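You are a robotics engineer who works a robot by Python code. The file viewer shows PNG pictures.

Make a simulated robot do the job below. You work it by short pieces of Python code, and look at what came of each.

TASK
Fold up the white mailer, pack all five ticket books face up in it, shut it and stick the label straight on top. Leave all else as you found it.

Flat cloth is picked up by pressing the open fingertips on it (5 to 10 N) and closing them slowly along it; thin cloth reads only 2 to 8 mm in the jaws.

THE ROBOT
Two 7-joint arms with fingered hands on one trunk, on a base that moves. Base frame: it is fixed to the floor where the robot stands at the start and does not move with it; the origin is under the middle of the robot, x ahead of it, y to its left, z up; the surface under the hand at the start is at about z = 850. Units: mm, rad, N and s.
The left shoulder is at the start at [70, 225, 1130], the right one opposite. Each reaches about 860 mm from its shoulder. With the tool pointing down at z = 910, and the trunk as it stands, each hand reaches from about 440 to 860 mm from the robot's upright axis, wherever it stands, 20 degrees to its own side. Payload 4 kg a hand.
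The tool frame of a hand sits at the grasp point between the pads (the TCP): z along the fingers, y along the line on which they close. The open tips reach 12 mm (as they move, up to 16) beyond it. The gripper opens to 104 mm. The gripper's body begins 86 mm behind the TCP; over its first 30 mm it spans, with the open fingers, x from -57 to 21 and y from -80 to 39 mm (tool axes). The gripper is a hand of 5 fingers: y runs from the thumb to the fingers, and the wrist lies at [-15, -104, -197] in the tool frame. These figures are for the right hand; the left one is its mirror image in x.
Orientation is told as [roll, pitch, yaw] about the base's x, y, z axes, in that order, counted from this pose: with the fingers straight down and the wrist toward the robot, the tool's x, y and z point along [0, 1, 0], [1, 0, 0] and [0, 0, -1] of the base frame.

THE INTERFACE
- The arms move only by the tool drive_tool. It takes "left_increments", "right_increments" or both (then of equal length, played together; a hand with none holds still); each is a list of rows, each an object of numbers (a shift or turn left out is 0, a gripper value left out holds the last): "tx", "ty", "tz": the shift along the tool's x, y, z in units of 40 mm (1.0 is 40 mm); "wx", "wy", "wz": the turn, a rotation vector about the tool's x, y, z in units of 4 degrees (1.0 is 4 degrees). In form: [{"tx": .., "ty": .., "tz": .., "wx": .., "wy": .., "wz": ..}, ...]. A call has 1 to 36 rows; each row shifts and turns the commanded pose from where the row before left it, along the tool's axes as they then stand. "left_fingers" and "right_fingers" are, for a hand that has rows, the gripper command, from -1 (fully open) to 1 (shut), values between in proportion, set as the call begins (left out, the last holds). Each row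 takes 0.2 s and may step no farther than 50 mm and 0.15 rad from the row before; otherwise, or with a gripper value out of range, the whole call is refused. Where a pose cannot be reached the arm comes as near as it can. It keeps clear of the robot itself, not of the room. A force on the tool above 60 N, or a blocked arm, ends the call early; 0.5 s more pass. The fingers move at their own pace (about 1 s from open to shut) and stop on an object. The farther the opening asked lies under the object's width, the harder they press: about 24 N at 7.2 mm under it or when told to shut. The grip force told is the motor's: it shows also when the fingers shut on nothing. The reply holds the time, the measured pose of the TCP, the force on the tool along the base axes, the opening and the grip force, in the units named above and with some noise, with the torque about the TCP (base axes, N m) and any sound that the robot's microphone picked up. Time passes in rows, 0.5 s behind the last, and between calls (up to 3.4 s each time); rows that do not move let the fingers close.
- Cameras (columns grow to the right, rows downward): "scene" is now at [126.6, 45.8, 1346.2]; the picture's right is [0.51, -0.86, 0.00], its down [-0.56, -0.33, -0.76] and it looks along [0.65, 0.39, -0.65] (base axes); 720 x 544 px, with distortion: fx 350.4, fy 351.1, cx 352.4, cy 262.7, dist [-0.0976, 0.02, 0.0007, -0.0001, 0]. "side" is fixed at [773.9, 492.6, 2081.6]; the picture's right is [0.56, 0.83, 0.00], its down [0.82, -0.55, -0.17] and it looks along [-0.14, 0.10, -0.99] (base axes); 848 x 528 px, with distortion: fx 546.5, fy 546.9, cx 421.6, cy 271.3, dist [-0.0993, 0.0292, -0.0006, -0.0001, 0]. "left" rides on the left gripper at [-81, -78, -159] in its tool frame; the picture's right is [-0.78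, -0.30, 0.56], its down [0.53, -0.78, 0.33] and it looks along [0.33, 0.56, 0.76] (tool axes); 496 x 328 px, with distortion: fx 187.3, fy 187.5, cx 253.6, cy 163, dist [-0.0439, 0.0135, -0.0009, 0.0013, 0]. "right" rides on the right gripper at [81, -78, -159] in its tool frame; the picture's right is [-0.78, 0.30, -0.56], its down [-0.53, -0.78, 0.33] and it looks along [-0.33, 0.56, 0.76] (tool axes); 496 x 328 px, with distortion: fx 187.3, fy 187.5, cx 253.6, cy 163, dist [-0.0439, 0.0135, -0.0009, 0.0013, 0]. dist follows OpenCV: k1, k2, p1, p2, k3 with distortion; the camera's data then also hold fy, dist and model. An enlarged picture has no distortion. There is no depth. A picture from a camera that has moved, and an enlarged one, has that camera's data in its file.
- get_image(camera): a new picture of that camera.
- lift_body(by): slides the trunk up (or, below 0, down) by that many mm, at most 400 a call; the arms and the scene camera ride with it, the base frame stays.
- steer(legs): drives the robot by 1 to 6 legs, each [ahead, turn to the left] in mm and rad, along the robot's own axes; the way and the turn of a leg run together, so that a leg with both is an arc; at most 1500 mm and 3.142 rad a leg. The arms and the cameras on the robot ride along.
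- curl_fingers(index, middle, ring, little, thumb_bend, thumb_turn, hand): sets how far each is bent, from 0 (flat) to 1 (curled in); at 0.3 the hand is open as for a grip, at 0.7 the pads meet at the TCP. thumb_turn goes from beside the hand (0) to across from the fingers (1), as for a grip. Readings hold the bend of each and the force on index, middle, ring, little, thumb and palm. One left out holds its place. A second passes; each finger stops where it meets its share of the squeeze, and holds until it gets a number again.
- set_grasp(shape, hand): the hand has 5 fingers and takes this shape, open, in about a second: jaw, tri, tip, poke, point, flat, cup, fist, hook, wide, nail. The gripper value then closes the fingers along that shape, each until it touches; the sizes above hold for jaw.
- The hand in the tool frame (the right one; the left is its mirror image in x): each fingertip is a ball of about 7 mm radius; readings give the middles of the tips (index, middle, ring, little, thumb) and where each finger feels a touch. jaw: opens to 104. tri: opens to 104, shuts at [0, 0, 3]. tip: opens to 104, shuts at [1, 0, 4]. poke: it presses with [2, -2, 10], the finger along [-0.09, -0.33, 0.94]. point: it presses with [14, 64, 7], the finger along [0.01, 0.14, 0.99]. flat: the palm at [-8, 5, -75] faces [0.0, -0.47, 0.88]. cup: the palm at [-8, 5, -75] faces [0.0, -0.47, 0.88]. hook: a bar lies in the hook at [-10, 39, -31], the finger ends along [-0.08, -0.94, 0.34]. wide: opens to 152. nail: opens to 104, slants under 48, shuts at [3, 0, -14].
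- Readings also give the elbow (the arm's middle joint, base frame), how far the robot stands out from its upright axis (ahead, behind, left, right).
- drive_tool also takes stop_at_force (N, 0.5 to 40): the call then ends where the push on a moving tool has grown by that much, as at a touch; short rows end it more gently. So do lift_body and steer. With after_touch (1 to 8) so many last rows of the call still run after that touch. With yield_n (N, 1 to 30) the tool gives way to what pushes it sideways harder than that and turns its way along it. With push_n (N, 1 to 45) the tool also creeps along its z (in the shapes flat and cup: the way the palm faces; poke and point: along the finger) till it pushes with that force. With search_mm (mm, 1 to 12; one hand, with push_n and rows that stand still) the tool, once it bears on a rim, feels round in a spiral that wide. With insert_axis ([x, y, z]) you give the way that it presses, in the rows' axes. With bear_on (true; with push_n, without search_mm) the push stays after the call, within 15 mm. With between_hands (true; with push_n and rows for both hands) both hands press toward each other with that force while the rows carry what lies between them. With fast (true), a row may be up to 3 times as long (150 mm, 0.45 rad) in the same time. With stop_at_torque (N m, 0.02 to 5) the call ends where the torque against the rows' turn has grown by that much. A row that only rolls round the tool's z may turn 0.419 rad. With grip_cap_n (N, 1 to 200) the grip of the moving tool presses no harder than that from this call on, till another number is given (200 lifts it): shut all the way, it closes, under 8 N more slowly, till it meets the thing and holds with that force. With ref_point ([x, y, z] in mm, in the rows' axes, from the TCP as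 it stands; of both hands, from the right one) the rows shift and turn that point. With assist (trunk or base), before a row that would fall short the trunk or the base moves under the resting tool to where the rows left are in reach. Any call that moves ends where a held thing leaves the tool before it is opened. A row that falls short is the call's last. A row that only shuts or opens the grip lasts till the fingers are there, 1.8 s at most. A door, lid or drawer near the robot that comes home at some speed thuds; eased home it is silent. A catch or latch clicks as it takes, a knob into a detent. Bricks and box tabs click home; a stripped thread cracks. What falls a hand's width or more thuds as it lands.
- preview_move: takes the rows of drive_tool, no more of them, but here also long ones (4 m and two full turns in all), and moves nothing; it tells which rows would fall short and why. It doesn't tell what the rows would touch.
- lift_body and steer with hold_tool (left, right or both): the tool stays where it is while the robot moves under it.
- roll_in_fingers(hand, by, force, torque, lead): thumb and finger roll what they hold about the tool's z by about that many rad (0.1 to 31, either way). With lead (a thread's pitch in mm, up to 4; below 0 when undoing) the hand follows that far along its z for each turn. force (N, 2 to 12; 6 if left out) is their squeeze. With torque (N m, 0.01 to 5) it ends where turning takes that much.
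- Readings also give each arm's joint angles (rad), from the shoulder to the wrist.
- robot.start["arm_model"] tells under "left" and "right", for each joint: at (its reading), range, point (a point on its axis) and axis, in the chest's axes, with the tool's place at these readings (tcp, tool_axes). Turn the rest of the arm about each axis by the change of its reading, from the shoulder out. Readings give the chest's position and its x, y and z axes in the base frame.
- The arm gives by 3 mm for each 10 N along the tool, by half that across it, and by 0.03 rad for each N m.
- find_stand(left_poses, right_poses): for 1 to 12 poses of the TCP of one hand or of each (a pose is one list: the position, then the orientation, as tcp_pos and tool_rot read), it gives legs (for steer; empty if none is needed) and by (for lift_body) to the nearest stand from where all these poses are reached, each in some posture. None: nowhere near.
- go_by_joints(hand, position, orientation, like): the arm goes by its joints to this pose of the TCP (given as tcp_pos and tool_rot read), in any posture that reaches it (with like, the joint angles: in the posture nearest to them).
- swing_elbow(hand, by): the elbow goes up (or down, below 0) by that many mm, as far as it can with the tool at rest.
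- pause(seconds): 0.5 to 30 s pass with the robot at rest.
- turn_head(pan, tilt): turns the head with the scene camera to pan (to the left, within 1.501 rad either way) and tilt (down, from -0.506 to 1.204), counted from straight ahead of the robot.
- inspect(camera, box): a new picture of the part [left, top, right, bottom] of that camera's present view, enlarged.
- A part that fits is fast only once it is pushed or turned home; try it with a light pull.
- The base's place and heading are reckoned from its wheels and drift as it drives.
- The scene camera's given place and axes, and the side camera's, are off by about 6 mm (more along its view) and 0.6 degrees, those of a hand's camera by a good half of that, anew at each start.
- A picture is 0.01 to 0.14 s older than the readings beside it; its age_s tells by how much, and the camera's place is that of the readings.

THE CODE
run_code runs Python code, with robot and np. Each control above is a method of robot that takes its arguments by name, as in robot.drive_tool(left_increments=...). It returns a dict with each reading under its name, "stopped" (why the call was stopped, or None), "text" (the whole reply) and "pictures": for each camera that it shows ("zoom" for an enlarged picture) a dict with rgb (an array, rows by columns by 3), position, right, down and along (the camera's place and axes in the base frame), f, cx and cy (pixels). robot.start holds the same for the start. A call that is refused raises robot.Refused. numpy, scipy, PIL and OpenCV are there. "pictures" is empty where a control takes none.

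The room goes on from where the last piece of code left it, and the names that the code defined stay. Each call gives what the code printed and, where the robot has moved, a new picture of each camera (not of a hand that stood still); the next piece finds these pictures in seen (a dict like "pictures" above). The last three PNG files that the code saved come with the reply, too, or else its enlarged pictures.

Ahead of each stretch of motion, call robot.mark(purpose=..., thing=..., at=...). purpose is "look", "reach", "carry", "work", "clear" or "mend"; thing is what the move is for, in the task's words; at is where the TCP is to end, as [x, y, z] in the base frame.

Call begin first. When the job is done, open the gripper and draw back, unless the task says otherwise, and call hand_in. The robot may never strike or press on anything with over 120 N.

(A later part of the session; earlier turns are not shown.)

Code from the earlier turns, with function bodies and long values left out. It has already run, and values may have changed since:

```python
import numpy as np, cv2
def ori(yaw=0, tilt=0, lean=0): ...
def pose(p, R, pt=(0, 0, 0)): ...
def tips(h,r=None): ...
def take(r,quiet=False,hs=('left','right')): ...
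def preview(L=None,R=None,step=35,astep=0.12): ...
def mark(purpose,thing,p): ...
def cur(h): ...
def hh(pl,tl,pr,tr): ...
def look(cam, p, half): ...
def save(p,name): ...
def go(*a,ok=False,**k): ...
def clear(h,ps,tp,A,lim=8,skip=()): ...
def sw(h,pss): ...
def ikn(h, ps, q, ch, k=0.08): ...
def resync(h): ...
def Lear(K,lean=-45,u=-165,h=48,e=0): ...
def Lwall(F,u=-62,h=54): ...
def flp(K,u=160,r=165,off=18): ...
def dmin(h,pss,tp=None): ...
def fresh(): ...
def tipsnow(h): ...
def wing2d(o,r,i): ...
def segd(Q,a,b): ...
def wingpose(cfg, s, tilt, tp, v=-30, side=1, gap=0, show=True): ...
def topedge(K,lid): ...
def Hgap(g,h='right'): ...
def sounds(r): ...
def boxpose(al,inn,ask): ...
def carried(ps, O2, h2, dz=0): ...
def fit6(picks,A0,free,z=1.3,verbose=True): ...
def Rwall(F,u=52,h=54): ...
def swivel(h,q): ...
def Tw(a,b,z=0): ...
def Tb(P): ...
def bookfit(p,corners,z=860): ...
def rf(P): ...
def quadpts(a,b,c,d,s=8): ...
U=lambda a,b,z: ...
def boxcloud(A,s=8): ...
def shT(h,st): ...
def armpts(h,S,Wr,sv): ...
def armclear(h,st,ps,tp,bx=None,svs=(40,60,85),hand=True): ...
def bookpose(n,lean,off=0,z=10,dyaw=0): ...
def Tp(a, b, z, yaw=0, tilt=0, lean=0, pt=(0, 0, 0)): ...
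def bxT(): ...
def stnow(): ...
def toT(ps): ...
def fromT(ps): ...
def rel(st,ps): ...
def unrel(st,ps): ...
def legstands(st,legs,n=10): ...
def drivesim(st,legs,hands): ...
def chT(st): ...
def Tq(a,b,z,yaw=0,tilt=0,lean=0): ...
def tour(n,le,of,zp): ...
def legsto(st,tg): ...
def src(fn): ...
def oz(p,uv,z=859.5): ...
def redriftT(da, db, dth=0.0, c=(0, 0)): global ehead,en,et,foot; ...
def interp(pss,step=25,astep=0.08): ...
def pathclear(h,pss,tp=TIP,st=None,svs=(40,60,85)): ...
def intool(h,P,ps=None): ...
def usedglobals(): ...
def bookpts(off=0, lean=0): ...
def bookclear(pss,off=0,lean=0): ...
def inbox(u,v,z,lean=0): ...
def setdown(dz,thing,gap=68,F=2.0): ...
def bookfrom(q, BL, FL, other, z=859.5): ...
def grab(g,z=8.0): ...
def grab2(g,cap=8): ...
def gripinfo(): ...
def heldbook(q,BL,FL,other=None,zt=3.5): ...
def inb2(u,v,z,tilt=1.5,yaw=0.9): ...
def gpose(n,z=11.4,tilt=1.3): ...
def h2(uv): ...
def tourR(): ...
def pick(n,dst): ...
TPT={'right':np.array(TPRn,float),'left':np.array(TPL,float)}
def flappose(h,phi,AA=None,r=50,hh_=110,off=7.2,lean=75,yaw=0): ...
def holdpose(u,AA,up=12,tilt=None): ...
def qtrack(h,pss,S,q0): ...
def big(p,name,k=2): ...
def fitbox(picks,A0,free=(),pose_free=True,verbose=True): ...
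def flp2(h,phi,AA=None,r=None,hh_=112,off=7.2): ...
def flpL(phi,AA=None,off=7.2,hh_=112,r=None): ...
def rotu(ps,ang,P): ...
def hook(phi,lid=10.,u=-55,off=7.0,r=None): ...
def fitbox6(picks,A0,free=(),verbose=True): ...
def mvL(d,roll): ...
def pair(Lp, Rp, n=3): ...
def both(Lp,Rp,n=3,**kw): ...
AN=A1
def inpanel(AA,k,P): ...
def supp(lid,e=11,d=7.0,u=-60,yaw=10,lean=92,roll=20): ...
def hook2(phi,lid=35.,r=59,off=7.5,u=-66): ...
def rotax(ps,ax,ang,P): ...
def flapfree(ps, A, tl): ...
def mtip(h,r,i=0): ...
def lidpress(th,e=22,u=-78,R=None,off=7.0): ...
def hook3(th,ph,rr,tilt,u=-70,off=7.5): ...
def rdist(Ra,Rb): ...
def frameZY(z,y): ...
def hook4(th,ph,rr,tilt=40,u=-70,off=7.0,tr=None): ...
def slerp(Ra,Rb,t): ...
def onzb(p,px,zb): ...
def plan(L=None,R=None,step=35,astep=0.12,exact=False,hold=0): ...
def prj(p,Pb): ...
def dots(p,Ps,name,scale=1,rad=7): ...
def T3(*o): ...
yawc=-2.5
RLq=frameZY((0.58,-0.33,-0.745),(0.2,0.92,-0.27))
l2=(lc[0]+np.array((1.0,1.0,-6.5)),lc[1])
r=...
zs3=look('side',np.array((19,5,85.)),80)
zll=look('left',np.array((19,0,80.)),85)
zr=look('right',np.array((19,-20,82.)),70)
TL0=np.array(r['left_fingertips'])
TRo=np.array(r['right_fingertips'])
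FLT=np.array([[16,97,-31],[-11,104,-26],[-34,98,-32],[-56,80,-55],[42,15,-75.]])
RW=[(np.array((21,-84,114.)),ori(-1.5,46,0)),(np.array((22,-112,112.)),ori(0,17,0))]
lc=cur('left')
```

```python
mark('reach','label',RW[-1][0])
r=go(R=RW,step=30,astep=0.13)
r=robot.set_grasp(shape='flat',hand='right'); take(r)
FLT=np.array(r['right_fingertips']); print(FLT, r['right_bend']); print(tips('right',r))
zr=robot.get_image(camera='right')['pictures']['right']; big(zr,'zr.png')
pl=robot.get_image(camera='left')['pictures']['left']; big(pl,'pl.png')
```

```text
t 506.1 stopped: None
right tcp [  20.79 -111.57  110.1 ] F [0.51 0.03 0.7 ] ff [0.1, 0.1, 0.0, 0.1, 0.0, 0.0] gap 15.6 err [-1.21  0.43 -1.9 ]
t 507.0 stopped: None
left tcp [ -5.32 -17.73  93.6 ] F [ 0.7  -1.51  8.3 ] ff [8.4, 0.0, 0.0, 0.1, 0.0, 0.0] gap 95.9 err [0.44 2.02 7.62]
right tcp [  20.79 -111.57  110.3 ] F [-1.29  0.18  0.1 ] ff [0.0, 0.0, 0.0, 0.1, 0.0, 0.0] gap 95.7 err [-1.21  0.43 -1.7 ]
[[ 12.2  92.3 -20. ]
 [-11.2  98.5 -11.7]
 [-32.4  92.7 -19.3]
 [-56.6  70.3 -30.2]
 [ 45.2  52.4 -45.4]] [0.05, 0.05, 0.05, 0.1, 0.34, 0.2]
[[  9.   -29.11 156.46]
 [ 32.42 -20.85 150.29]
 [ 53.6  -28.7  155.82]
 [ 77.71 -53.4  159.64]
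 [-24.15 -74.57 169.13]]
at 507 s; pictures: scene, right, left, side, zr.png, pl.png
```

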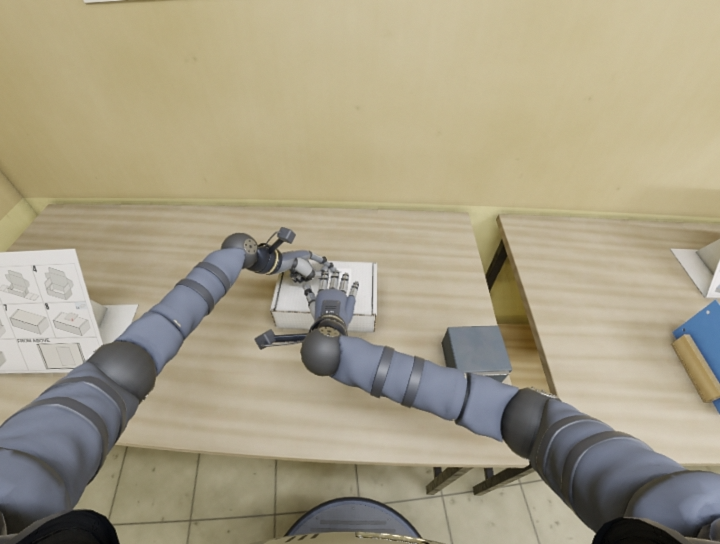

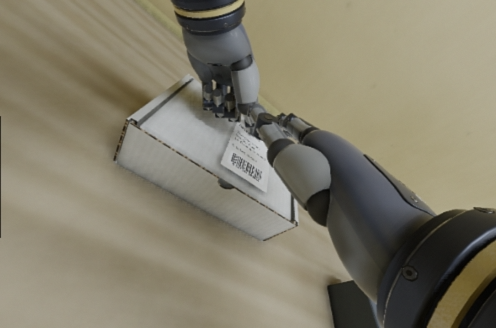

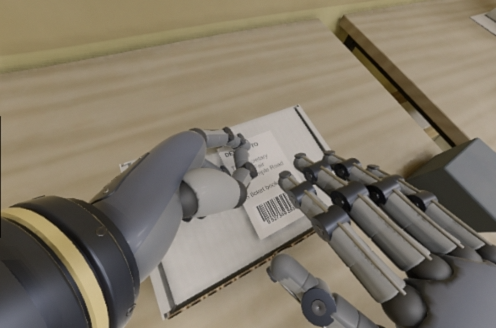

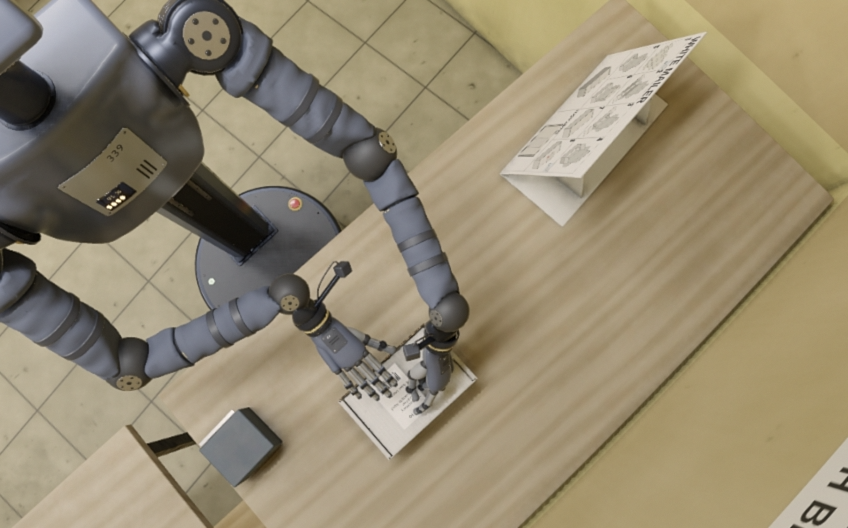

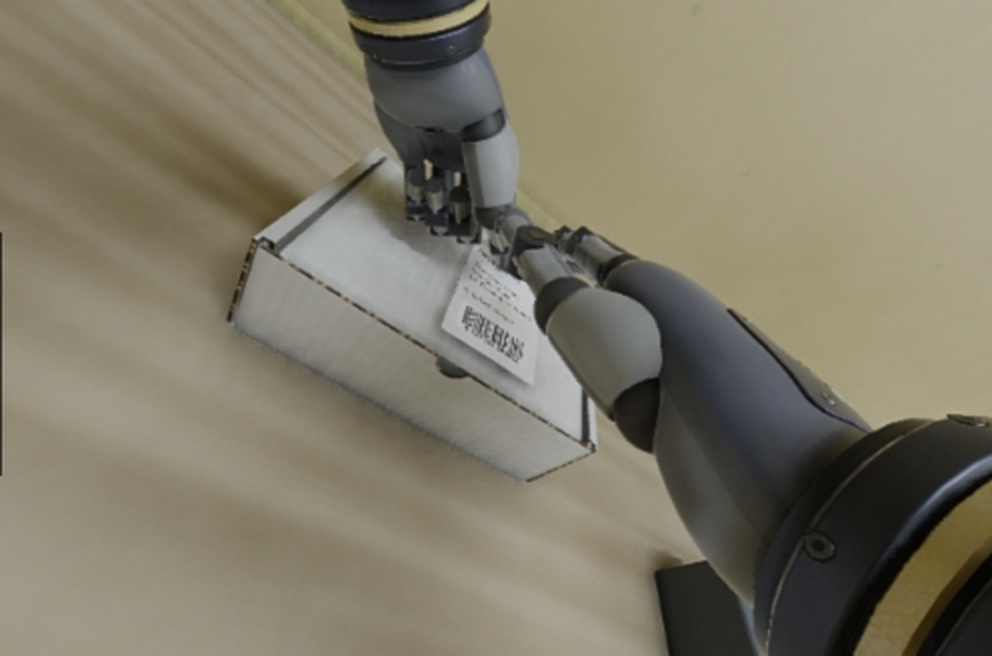

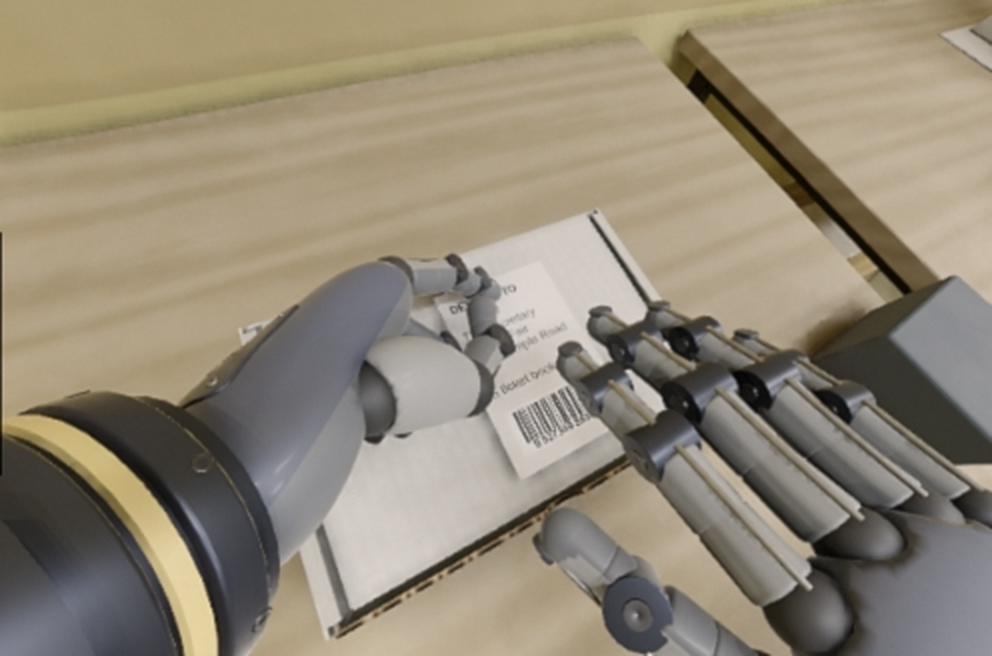

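```python
Rf=ori(15,26,0)
def lidz(v): return 80.6-(60-v)*np.tan(np.radians(1.8))
def fl(u,v,dz): return pose(np.array((u,v,lidz(v)+7+dz)),Rf,FLT[1])
s0=fl(3.5,64,2); s1=fl(3.5,-52,2)
print(np.round([s0[0]+Rf@t for t in FLT])); print(np.round([s1[0]+Rf@t for t in FLT]))
TL0=TPT['left'].copy()
lc=cur('left')
LP=[(lc[0]+np.array((-3,-1,17)),lc[1]),pose(np.array((-35,32,108.)),RLq,TL0[0]),pose(np.array((-76,22,101.)),RLq,TL0[0]),pose(np.array((-82,20,lidz(20)+7-7.5)),RLq,TL0[0])]
rc=cur('right')
RP=[pose(np.array((30,-16,143.)),slerp(rc[1],Rf,0.2),FLT[1]),pose(np.array((22,8,128.)),slerp(rc[1],Rf,0.6),FLT[1]),pose(np.array((9,50,108.)),Rf,FLT[1]),s0]
for l,p in zip(LP,RP): print(hh(l,TL0,p,FLT),sw('left',[l]),sw('right',[p]),clear('left',l,TL0,AN,lim=6))
print(hh(LP[-1],TL0,s1,FLT),hh(LP[-1],TL0,fl(3.5,0,0),FLT))
preview(R=RP+[fl(3.5,64,-13),fl(3.5,-52,-13)])
```

```text
[[-17.  49.  94.]
 [  4.  64.  90.]
 [ 26.  61.  94.]
 [ 56.  43.  94.]
 [-36.  -5. 100.]]
[[ -17.  -67.   91.]
 [   4.  -52.   86.]
 [  26.  -55.   90.]
 [  56.  -73.   90.]
 [ -36. -121.   96.]]
(19.3, 'th1', 'indexT') [586] [490] {}
(40.8, 'th2', 'indexT') [578] [511] {}
(48.7, 'indexT', 'th2') [579] [554] {}
(41.5, 'indexT', 'th2') [589] [577] {('indexT', 'lid'): -6.9, ('index3', 'lid'): -4.2, ('index2', 'lid'): 1.4}
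(92.9, 'th2', 'indexT') (61.0, 'indexT', 'indexT')
11 rows: every row is in reach
right fingertips at the last pose, as now bent (base frame): [[731.0, 439.0, 925.0], [750.0, 422.0, 922.0], [749.0, 399.0, 925.0], [735.0, 367.0, 926.0], [677.0, 452.0, 931.0]]
at 507 s; pictures: scene, side
```

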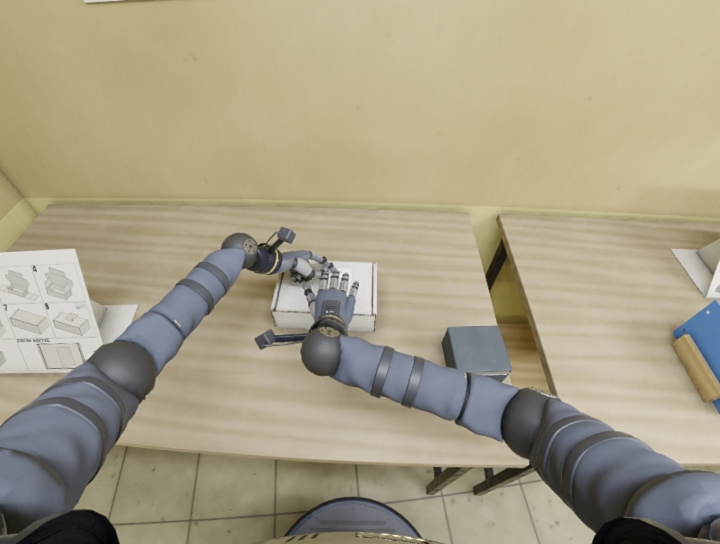

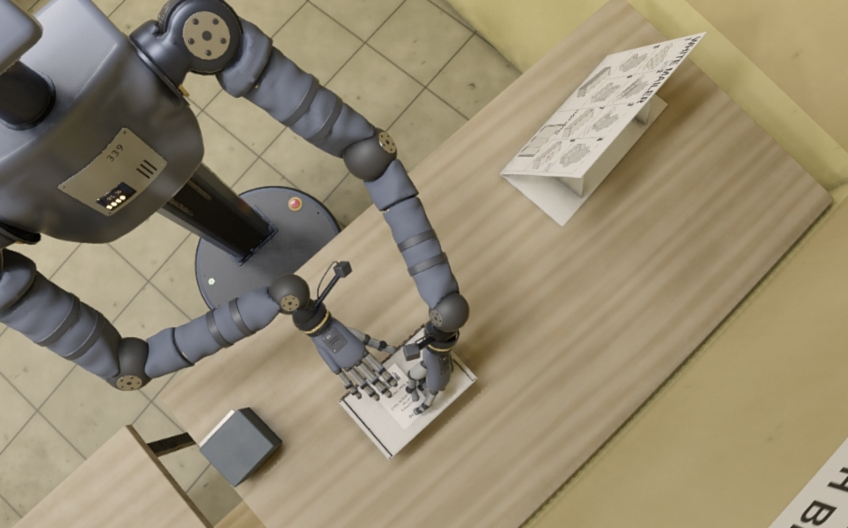

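```python
s0=fl(3.5,45,1.5)
RP[2]=pose(np.array((8,36,106.)),Rf,FLT[1]); RP[3]=s0
mark('reach','label',s0[0])
r=both(LP,RP,n=3)
print(tips('left',r)[0]); print(tips('right',r))
zs3=look('side',np.array((19,5,85.)),90); save(zs3,'zs3.png')
zll=look('left',np.array((19,0,80.)),85); big(zll,'zll2.png')
```

```text
t 509.9 stopped: None
left tcp [-103.14  -39.14   92.9 ] F [-1.44 -0.2   3.8 ] ff [4.3, 0.0, 0.0, 0.1, 0.1, 0.0] gap 0.3 err [1.52 0.28 5.92]
right tcp [ 14.  -36.9  34.9] F [-0.27  0.24 -0.3 ] ff [0.0, 0.1, 0.0, 0.0, 0.0, 0.1] gap 0.1 err [-0.26  1.56 -0.03]
[-77.96  20.78  86.66]
[[-16.38  34.38 100.02]
 [  2.22  50.95  99.4 ]
 [ 25.08  46.59  99.42]
 [ 54.94  26.97 100.31]
 [-33.29 -18.6  100.79]]
at 510 s; pictures: scene, right, left, side, zs3.png, zll2.png
```

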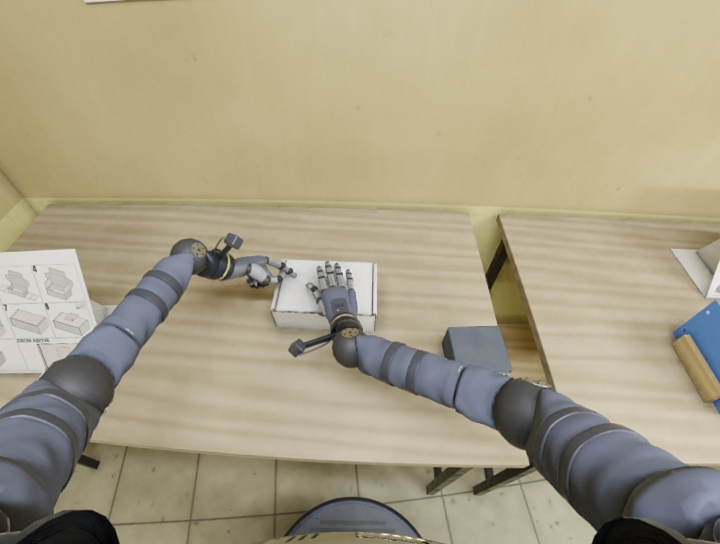

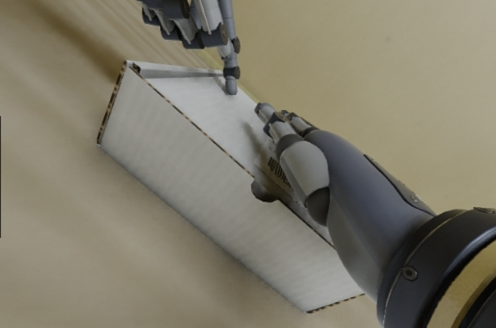

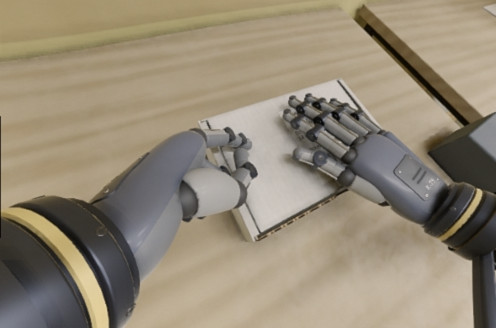

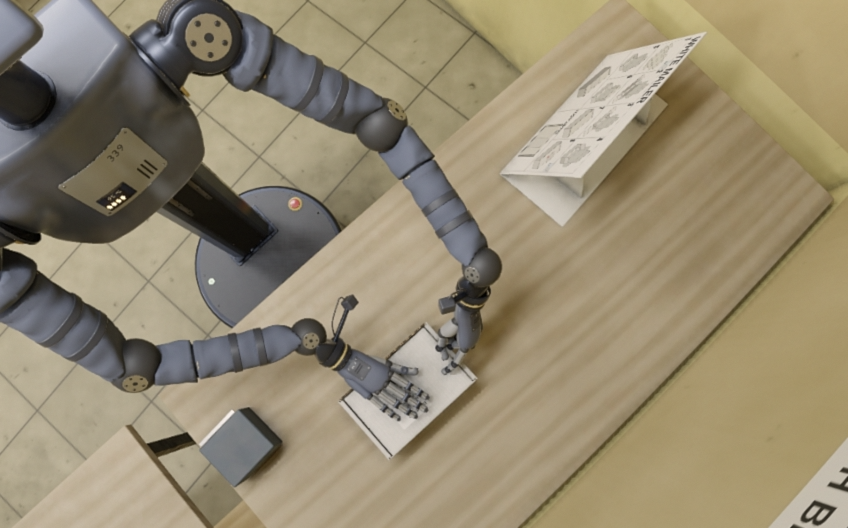

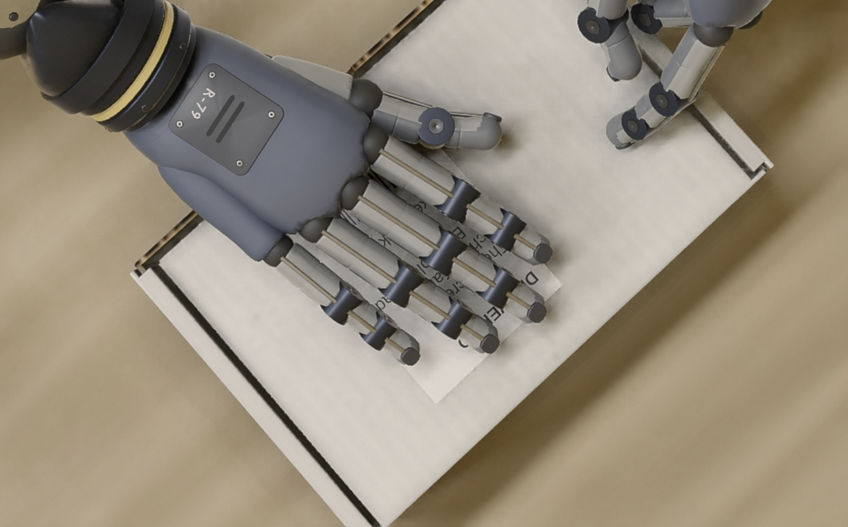

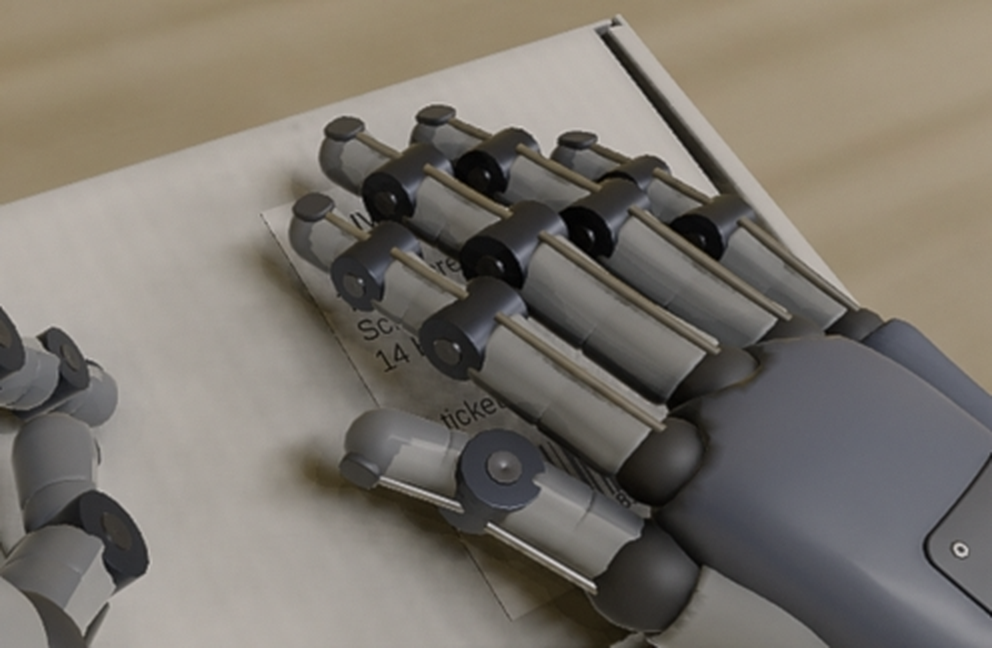

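```python
FLT=np.array(r['right_fingertips']); print(FLT)
Rf=ori(15,23,0)
s0=fl(3.5,45,0.5); print(np.round([s0[0]+Rf@t for t in FLT],1))
lc=cur('left'); l2=(lc[0]+np.array((0,0,-2.5)),lc[1])
mark('work','label',fl(3.5,-50,0.5)[0])
r=both([l2],[s0],n=3)
if r['stopped'] is None and np.linalg.norm(r['right_ft_force'])<6:
    RP=[s0]*5+[fl(3.5,v,0.5) for v in (50,56,62,67,67,61,52,41,29,17,5,-7,-19,-30,-39,-46,-50,-50)]
    r=go(R=RP,exact=True,push_n=10,ok=True)
    print(r['text'][:200]); print(tips('right',r),r['left_finger forces'],sounds(r))
zs3=look('side',np.array((19,5,85.)),90); save(zs3,'zs3.png')
zll=look('left',np.array((19,0,80.)),85); big(zll,'zll2.png')
```

```text
[[ 11.3  97.4 -25.1]
 [-10.9 107.3 -19.6]
 [-31.9  98.3 -24. ]
 [-55.8  74.8 -36.4]
 [ 41.1  55.5 -46.3]]
[[-15.   28.4  88.8]
 [  3.5  45.   87.6]
 [ 26.4  40.8  88.2]
 [ 56.3  21.4  90.4]
 [-31.7 -24.6  92. ]]
t 511.0 stopped: None
left tcp [-102.72  -37.58   90.4 ] F [-0.58 -0.52  7.4 ] ff [7.9, 0.0, 0.0, 0.0, 0.1, 0.0] gap 96.2 err [1.94 1.84 5.92]
right tcp [ 16.78 -45.16  27.3 ] F [-0.09  0.11 -0.5 ] ff [0.0, 0.0, 0.0, 0.0, 0.0, 0.0] gap 0.1 err [ 0.23  0.66 -0.36]
t 516.1 stopped: None
right tcp [  14.5  -139.87   20.4 ] F [-0.23  2.66  7.5 ] ff [1.9, 3.5, 2.2, 0.1, 0.0, 0.1] gap 0.1 err [-2.05  0.96 -4.28]
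time: 516.1
left_tcp_pos: [747.2, 529.8, 942.2]
left_tool_rot: [-0.697, 0.236, -0.066]
left_ft_force: [-3.4, 0.1, 8.9]
left_moment: [-0.16, -0.54, -0.03]
left_finger_gap: 0.0
left_gripper_force: 0.0
l
[[ -17.61  -67.13   82.89]
 [   2.18  -51.03   81.8 ]
 [  26.32  -54.84   82.85]
 [  54.06  -74.54   85.25]
 [ -33.42 -119.6    85.26]] [8.4, 0.1, 0.0, 0.0, 0.0, 0.1] []
at 516 s; pictures: scene, right, side, zs3.png, zll2.png
```

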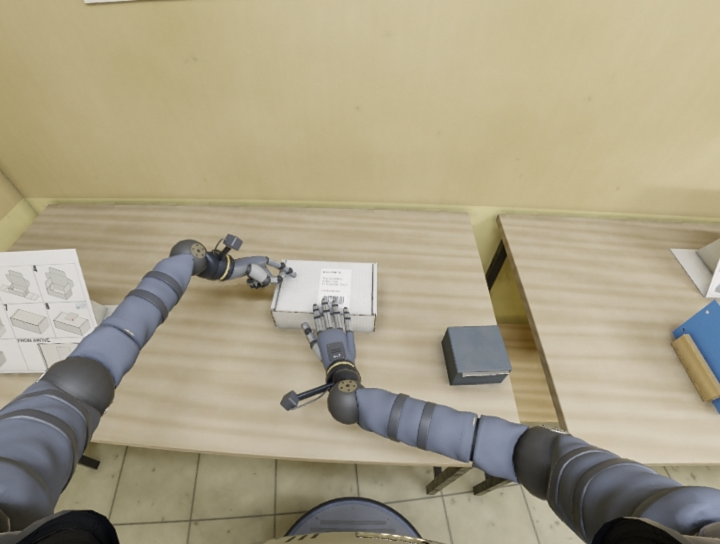

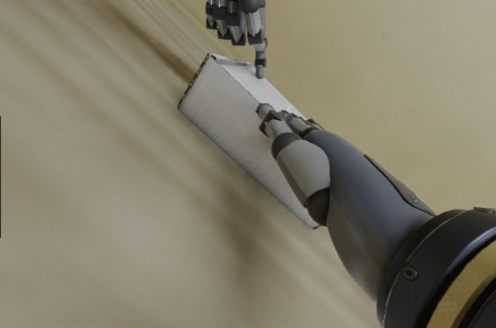

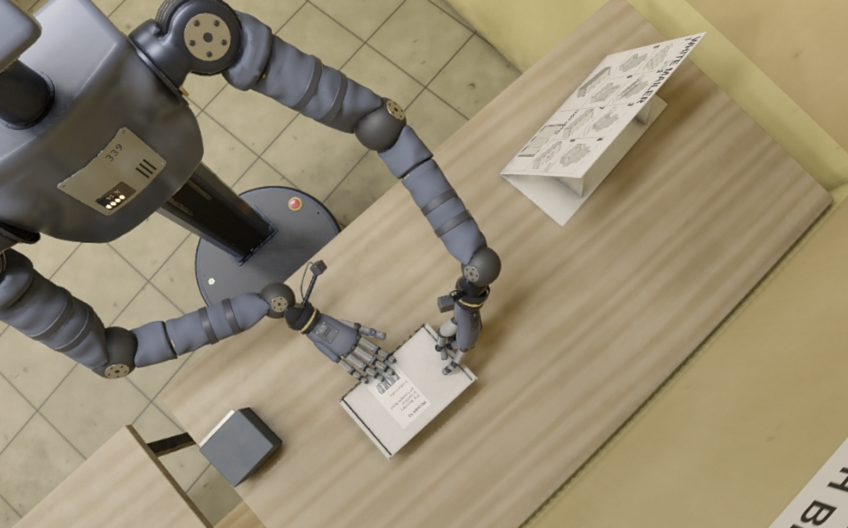

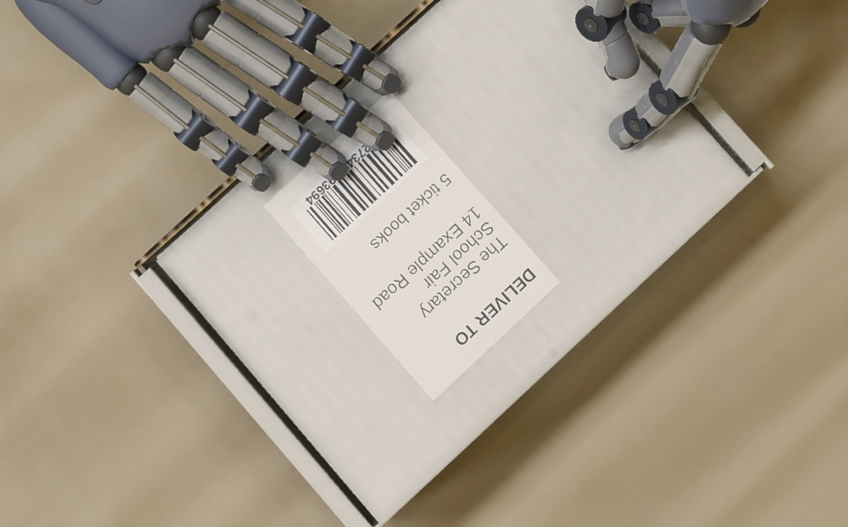

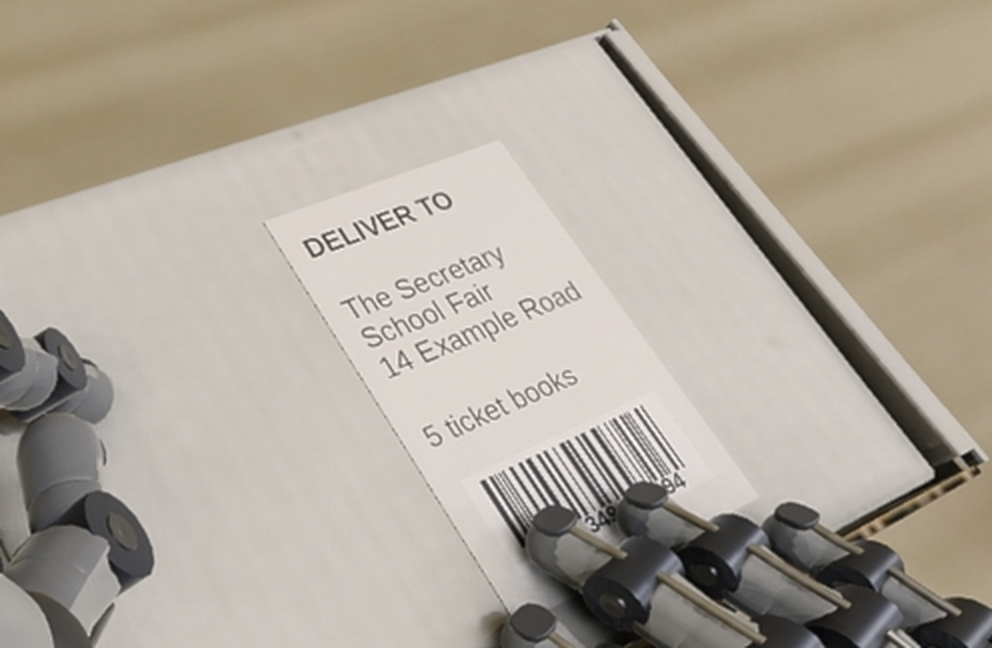

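```python
resync('right'); rc=cur('right'); FLT=np.array(r['right_fingertips'])
m0=rc[0]+rc[1]@FLT[1]; print(m0, rdist(rc[1],Rf))
R2=ori(15,21,1.5)
sl=np.tan(np.radians(2.6))
def f2(u,v,t): return pose(np.array((u,v,m0[2]+(v-m0[1])*sl)),slerp(rc[1],R2,t),FLT[1])
v0=m0[1]
RP=[f2(m0[0]+3,v0,0.2),f2(12,v0,0.5),f2(21,v0,0.8),f2(28,v0,1),f2(30,v0+4,1)]+[f2(30,v,1) for v in (-38,-27,-15,-3,9,21,33,43,50,54,54)]
print(np.round([RP[5][0]+RP[5][1]@t for t in FLT],1)); print(sw('right',[RP[-1]]))
mark('work','label',RP[-1][0])
r=go(R=RP,exact=True,push_n=10,ok=True)
print(tips('right',r),r['left_finger forces'],sounds(r))
zs3=look('side',np.array((19,5,85.)),90); save(zs3,'zs3.png')
zll=look('left',np.array((19,0,80.)),85); big(zll,'zll2.png')
```

```text
right aim - reading [ 1.6 -0.4 -7.8]
[  3.79 -51.41  73.99] 1.262996747514865
[[  10.5  -54.3   76.9]
 [  30.   -38.    74.6]
 [  54.2  -41.3   75.6]
 [  82.3  -60.4   78.8]
 [  -4.3 -106.8   82.6]]
[563]
t 519.8 stopped: None
right tcp [ 39.23 -39.93  23.4 ] F [-1.33 -6.58 12.8 ] ff [1.7, 9.0, 3.4, 0.2, 0.0, 0.0] gap 96.4 err [-3.97 -1.76  0.69]
[[  6.61  31.85  82.54]
 [ 24.65  49.69  82.09]
 [ 48.91  46.19  83.03]
 [ 77.79  28.03  86.11]
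 [ -8.34 -19.51  88.47]] [5.1, 0.0, 0.0, 0.0, 0.1, 0.1] []
at 520 s; pictures: scene, right, left, side, zs3.png, zll2.png
```

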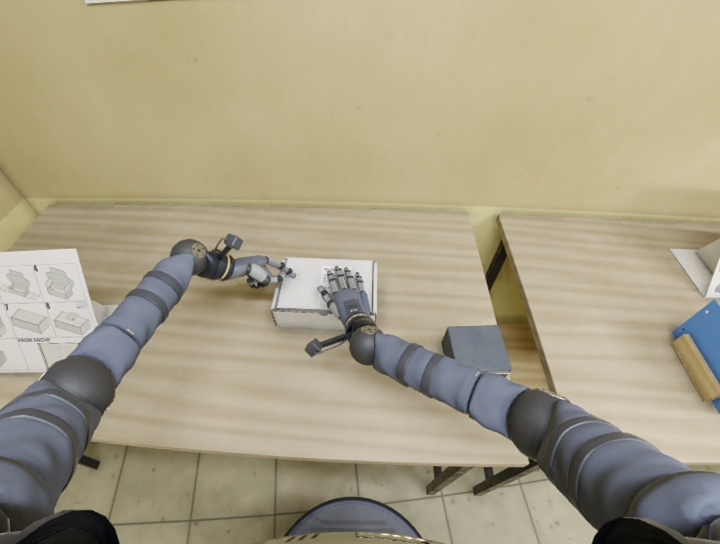

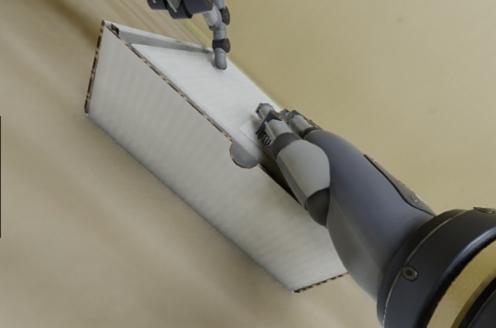

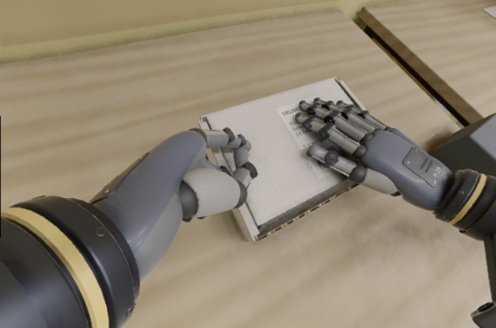

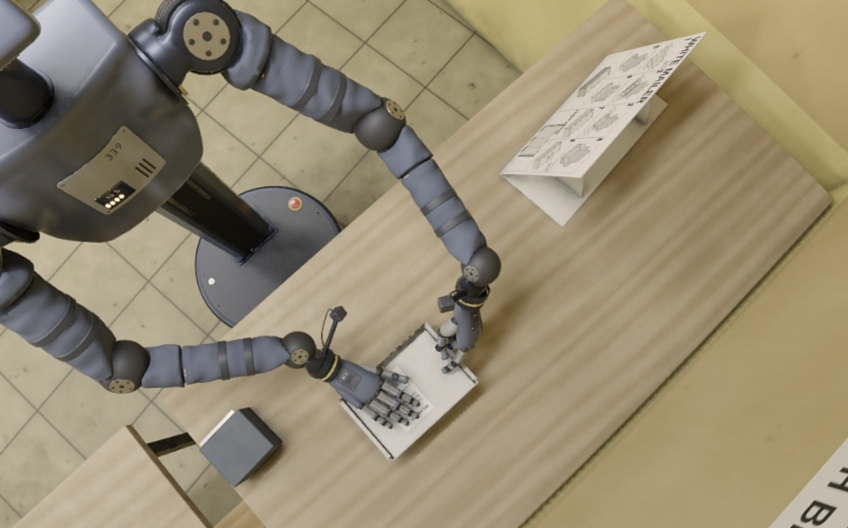

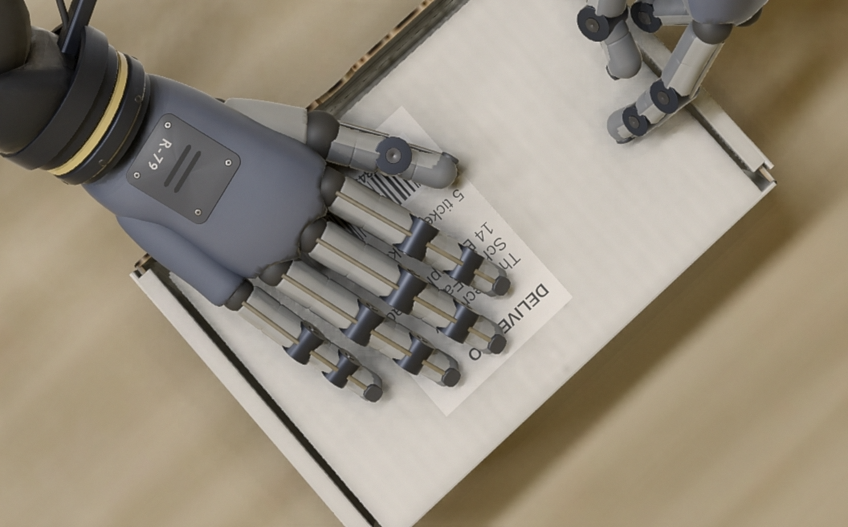

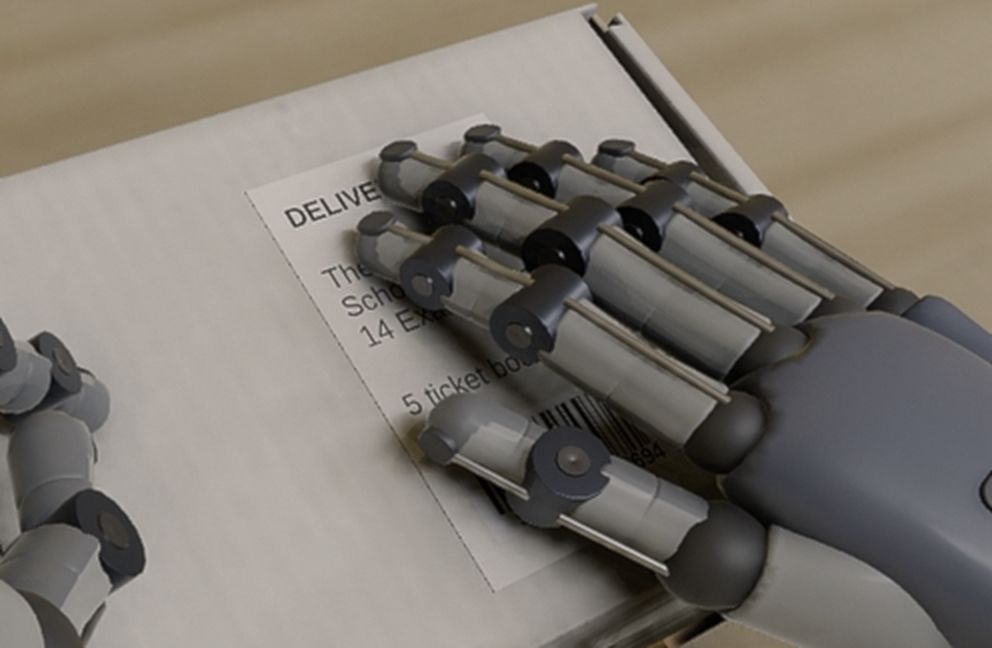

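```python
za=look('side',np.array((-115,75,75.)),35); save(za,'za.png')
zb=look('side',np.array((115,75,75.)),35); save(zb,'zb.png')
zc=look('scene',np.array((0,0,60.)),135); save(zc,'zc.png')
for k,px in [('KTL',(776,183)),('sideL',(772,166)),('labBL',(572,297)),('labBR',(447,416)),('labFL',(402,106)),('FTR',(131,272))]: print(k,np.round(onzb(zs3,px,78),1))
print(r['right_ft_force'],r['left_ft_force'])
```

```text
KTL [-119.2   83.1   78. ]
sideL [-123.    76.4   78. ]
labBL [-17.9  58.6  78. ]
labBR [57.4 59.5 78. ]
labFL [-17.4 -54.6  78. ]
FTR [120.7 -81.   78. ]
[-6.7, 0.4, 12.8] [1.6, 0.4, 4.8]
at 520 s; pictures: za.png, zb.png, zc.png
```

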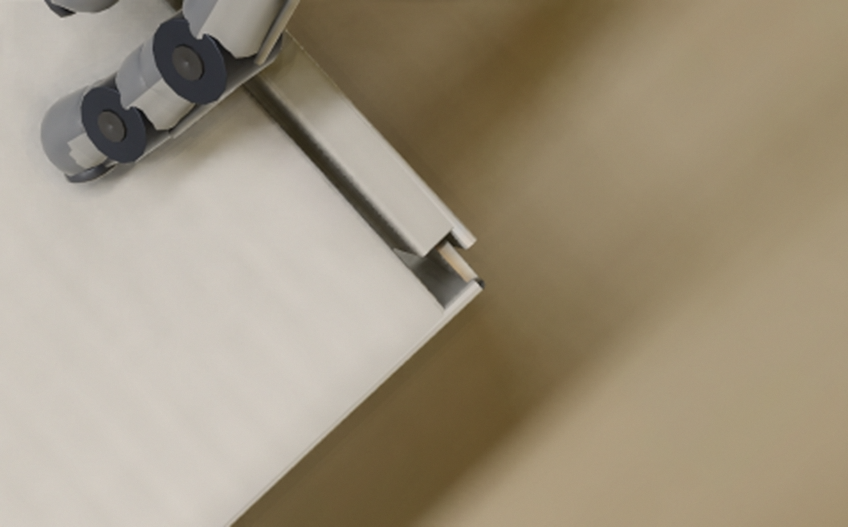

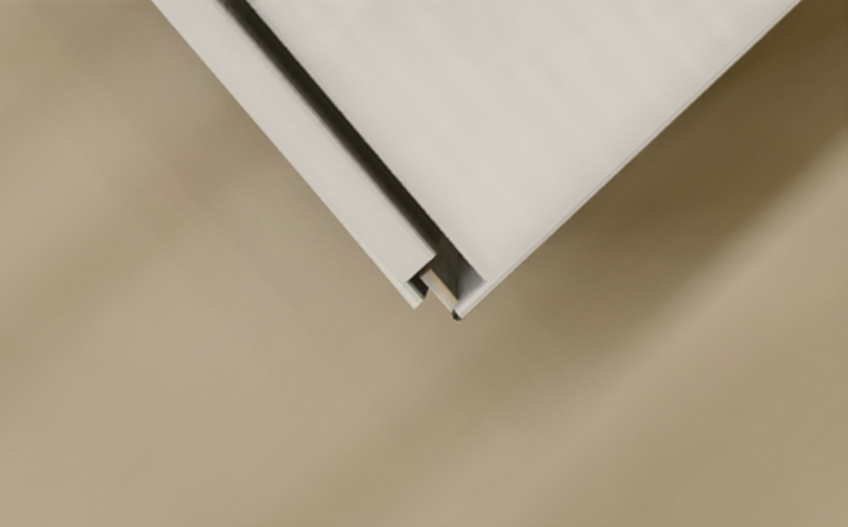

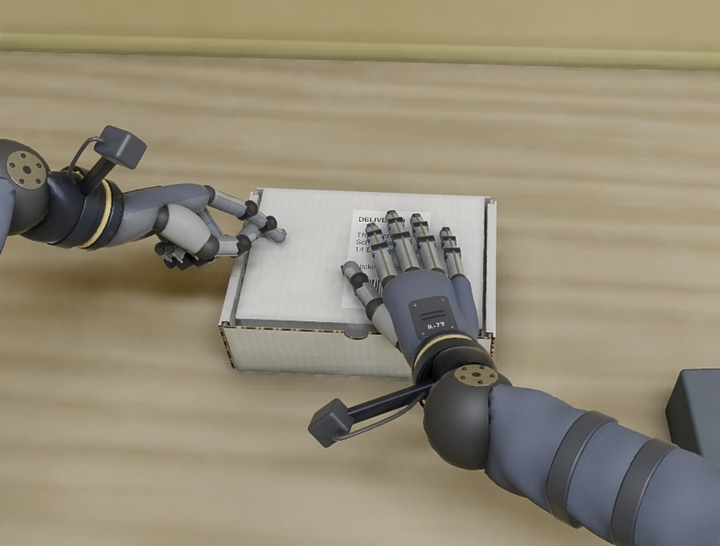

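```python
print(T3((zs3,(572,297)),(zll,h2((244,192))),(zc,(352,209))))
print(T3((zs3,(402,106)),(zll,h2((495,591))),(zc,(342,308))))
print(T3((zb,(459,320)),(zll,h2((596,5))),(zc,(492,197))))
print(T3((zb,(415,307)),(zll,h2((621,14))),(zc,(497,202))))
zr=look('right',np.array((-60,-40,70.)),90); big(zr,'zr.png')
```

```text
(array([-18.37,  58.51,  81.21]), array([0.34, 0.85, 0.86]))
(array([-16.76, -54.09,  76.04]), array([0.77, 0.35, 0.97]))
(array([118.16,  83.42,  77.83]), array([0.86, 1.29, 1.11]))
(array([122.67,  76.94,  78.35]), array([1.18, 0.84, 1.23]))
at 520 s; pictures: zr.png
```

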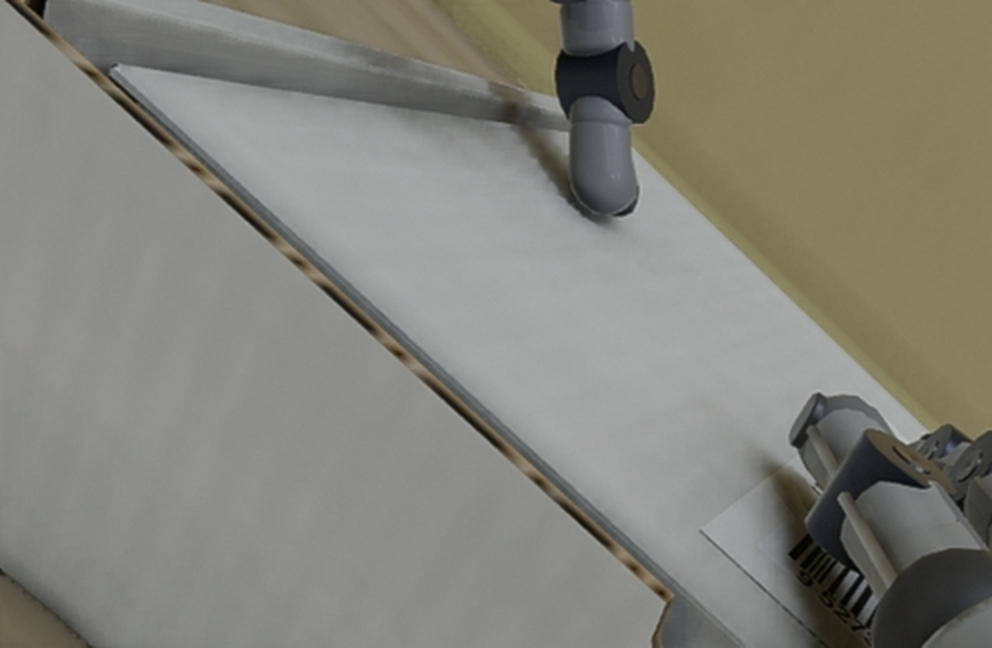

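```python
resync('right'); rc=cur('right'); lc=cur('left')
RP=[(rc[0]+np.array((-1.5,-30,-1.4)),rc[1])]; LP=[(lc[0]+np.array((0,-16,-2.0)),lc[1])]
mark('mend','white mailer lid',RP[0][0])
r=both(LP,RP,n=6)
print(tips('right',r)[1],tips('left',r)[0],sounds(r))
zs3=look('side',np.array((0,0,80.)),125); save(zs3,'zs3.png')
zb=look('side',np.array((115,75,75.)),35); save(zb,'zb.png')
zc=look('scene',np.array((0,0,60.)),135); save(zc,'zc.png')
```

```text
right aim - reading [  4.2   3.3 -13.6]
t 521.5 stopped: None
left tcp [-103.75  -50.67   89.9 ] F [-1.89  1.68  7.4 ] ff [7.6, 0.0, 0.0, 0.1, 0.1, 0.1] gap 0.0 err [0.91 4.76 7.42]
right tcp [ 38.71 -64.5   24.9 ] F [-0.99  5.19 13.8 ] ff [1.6, 7.2, 5.6, 0.0, 0.0, 0.1] gap 0.1 err [-3.17  2.12 16.55]
[25.75 25.98 84.19] [-80.76  11.75  84.81] []
at 521 s; pictures: scene, right, left, side, zs3.png, zb.png, zc.png
```

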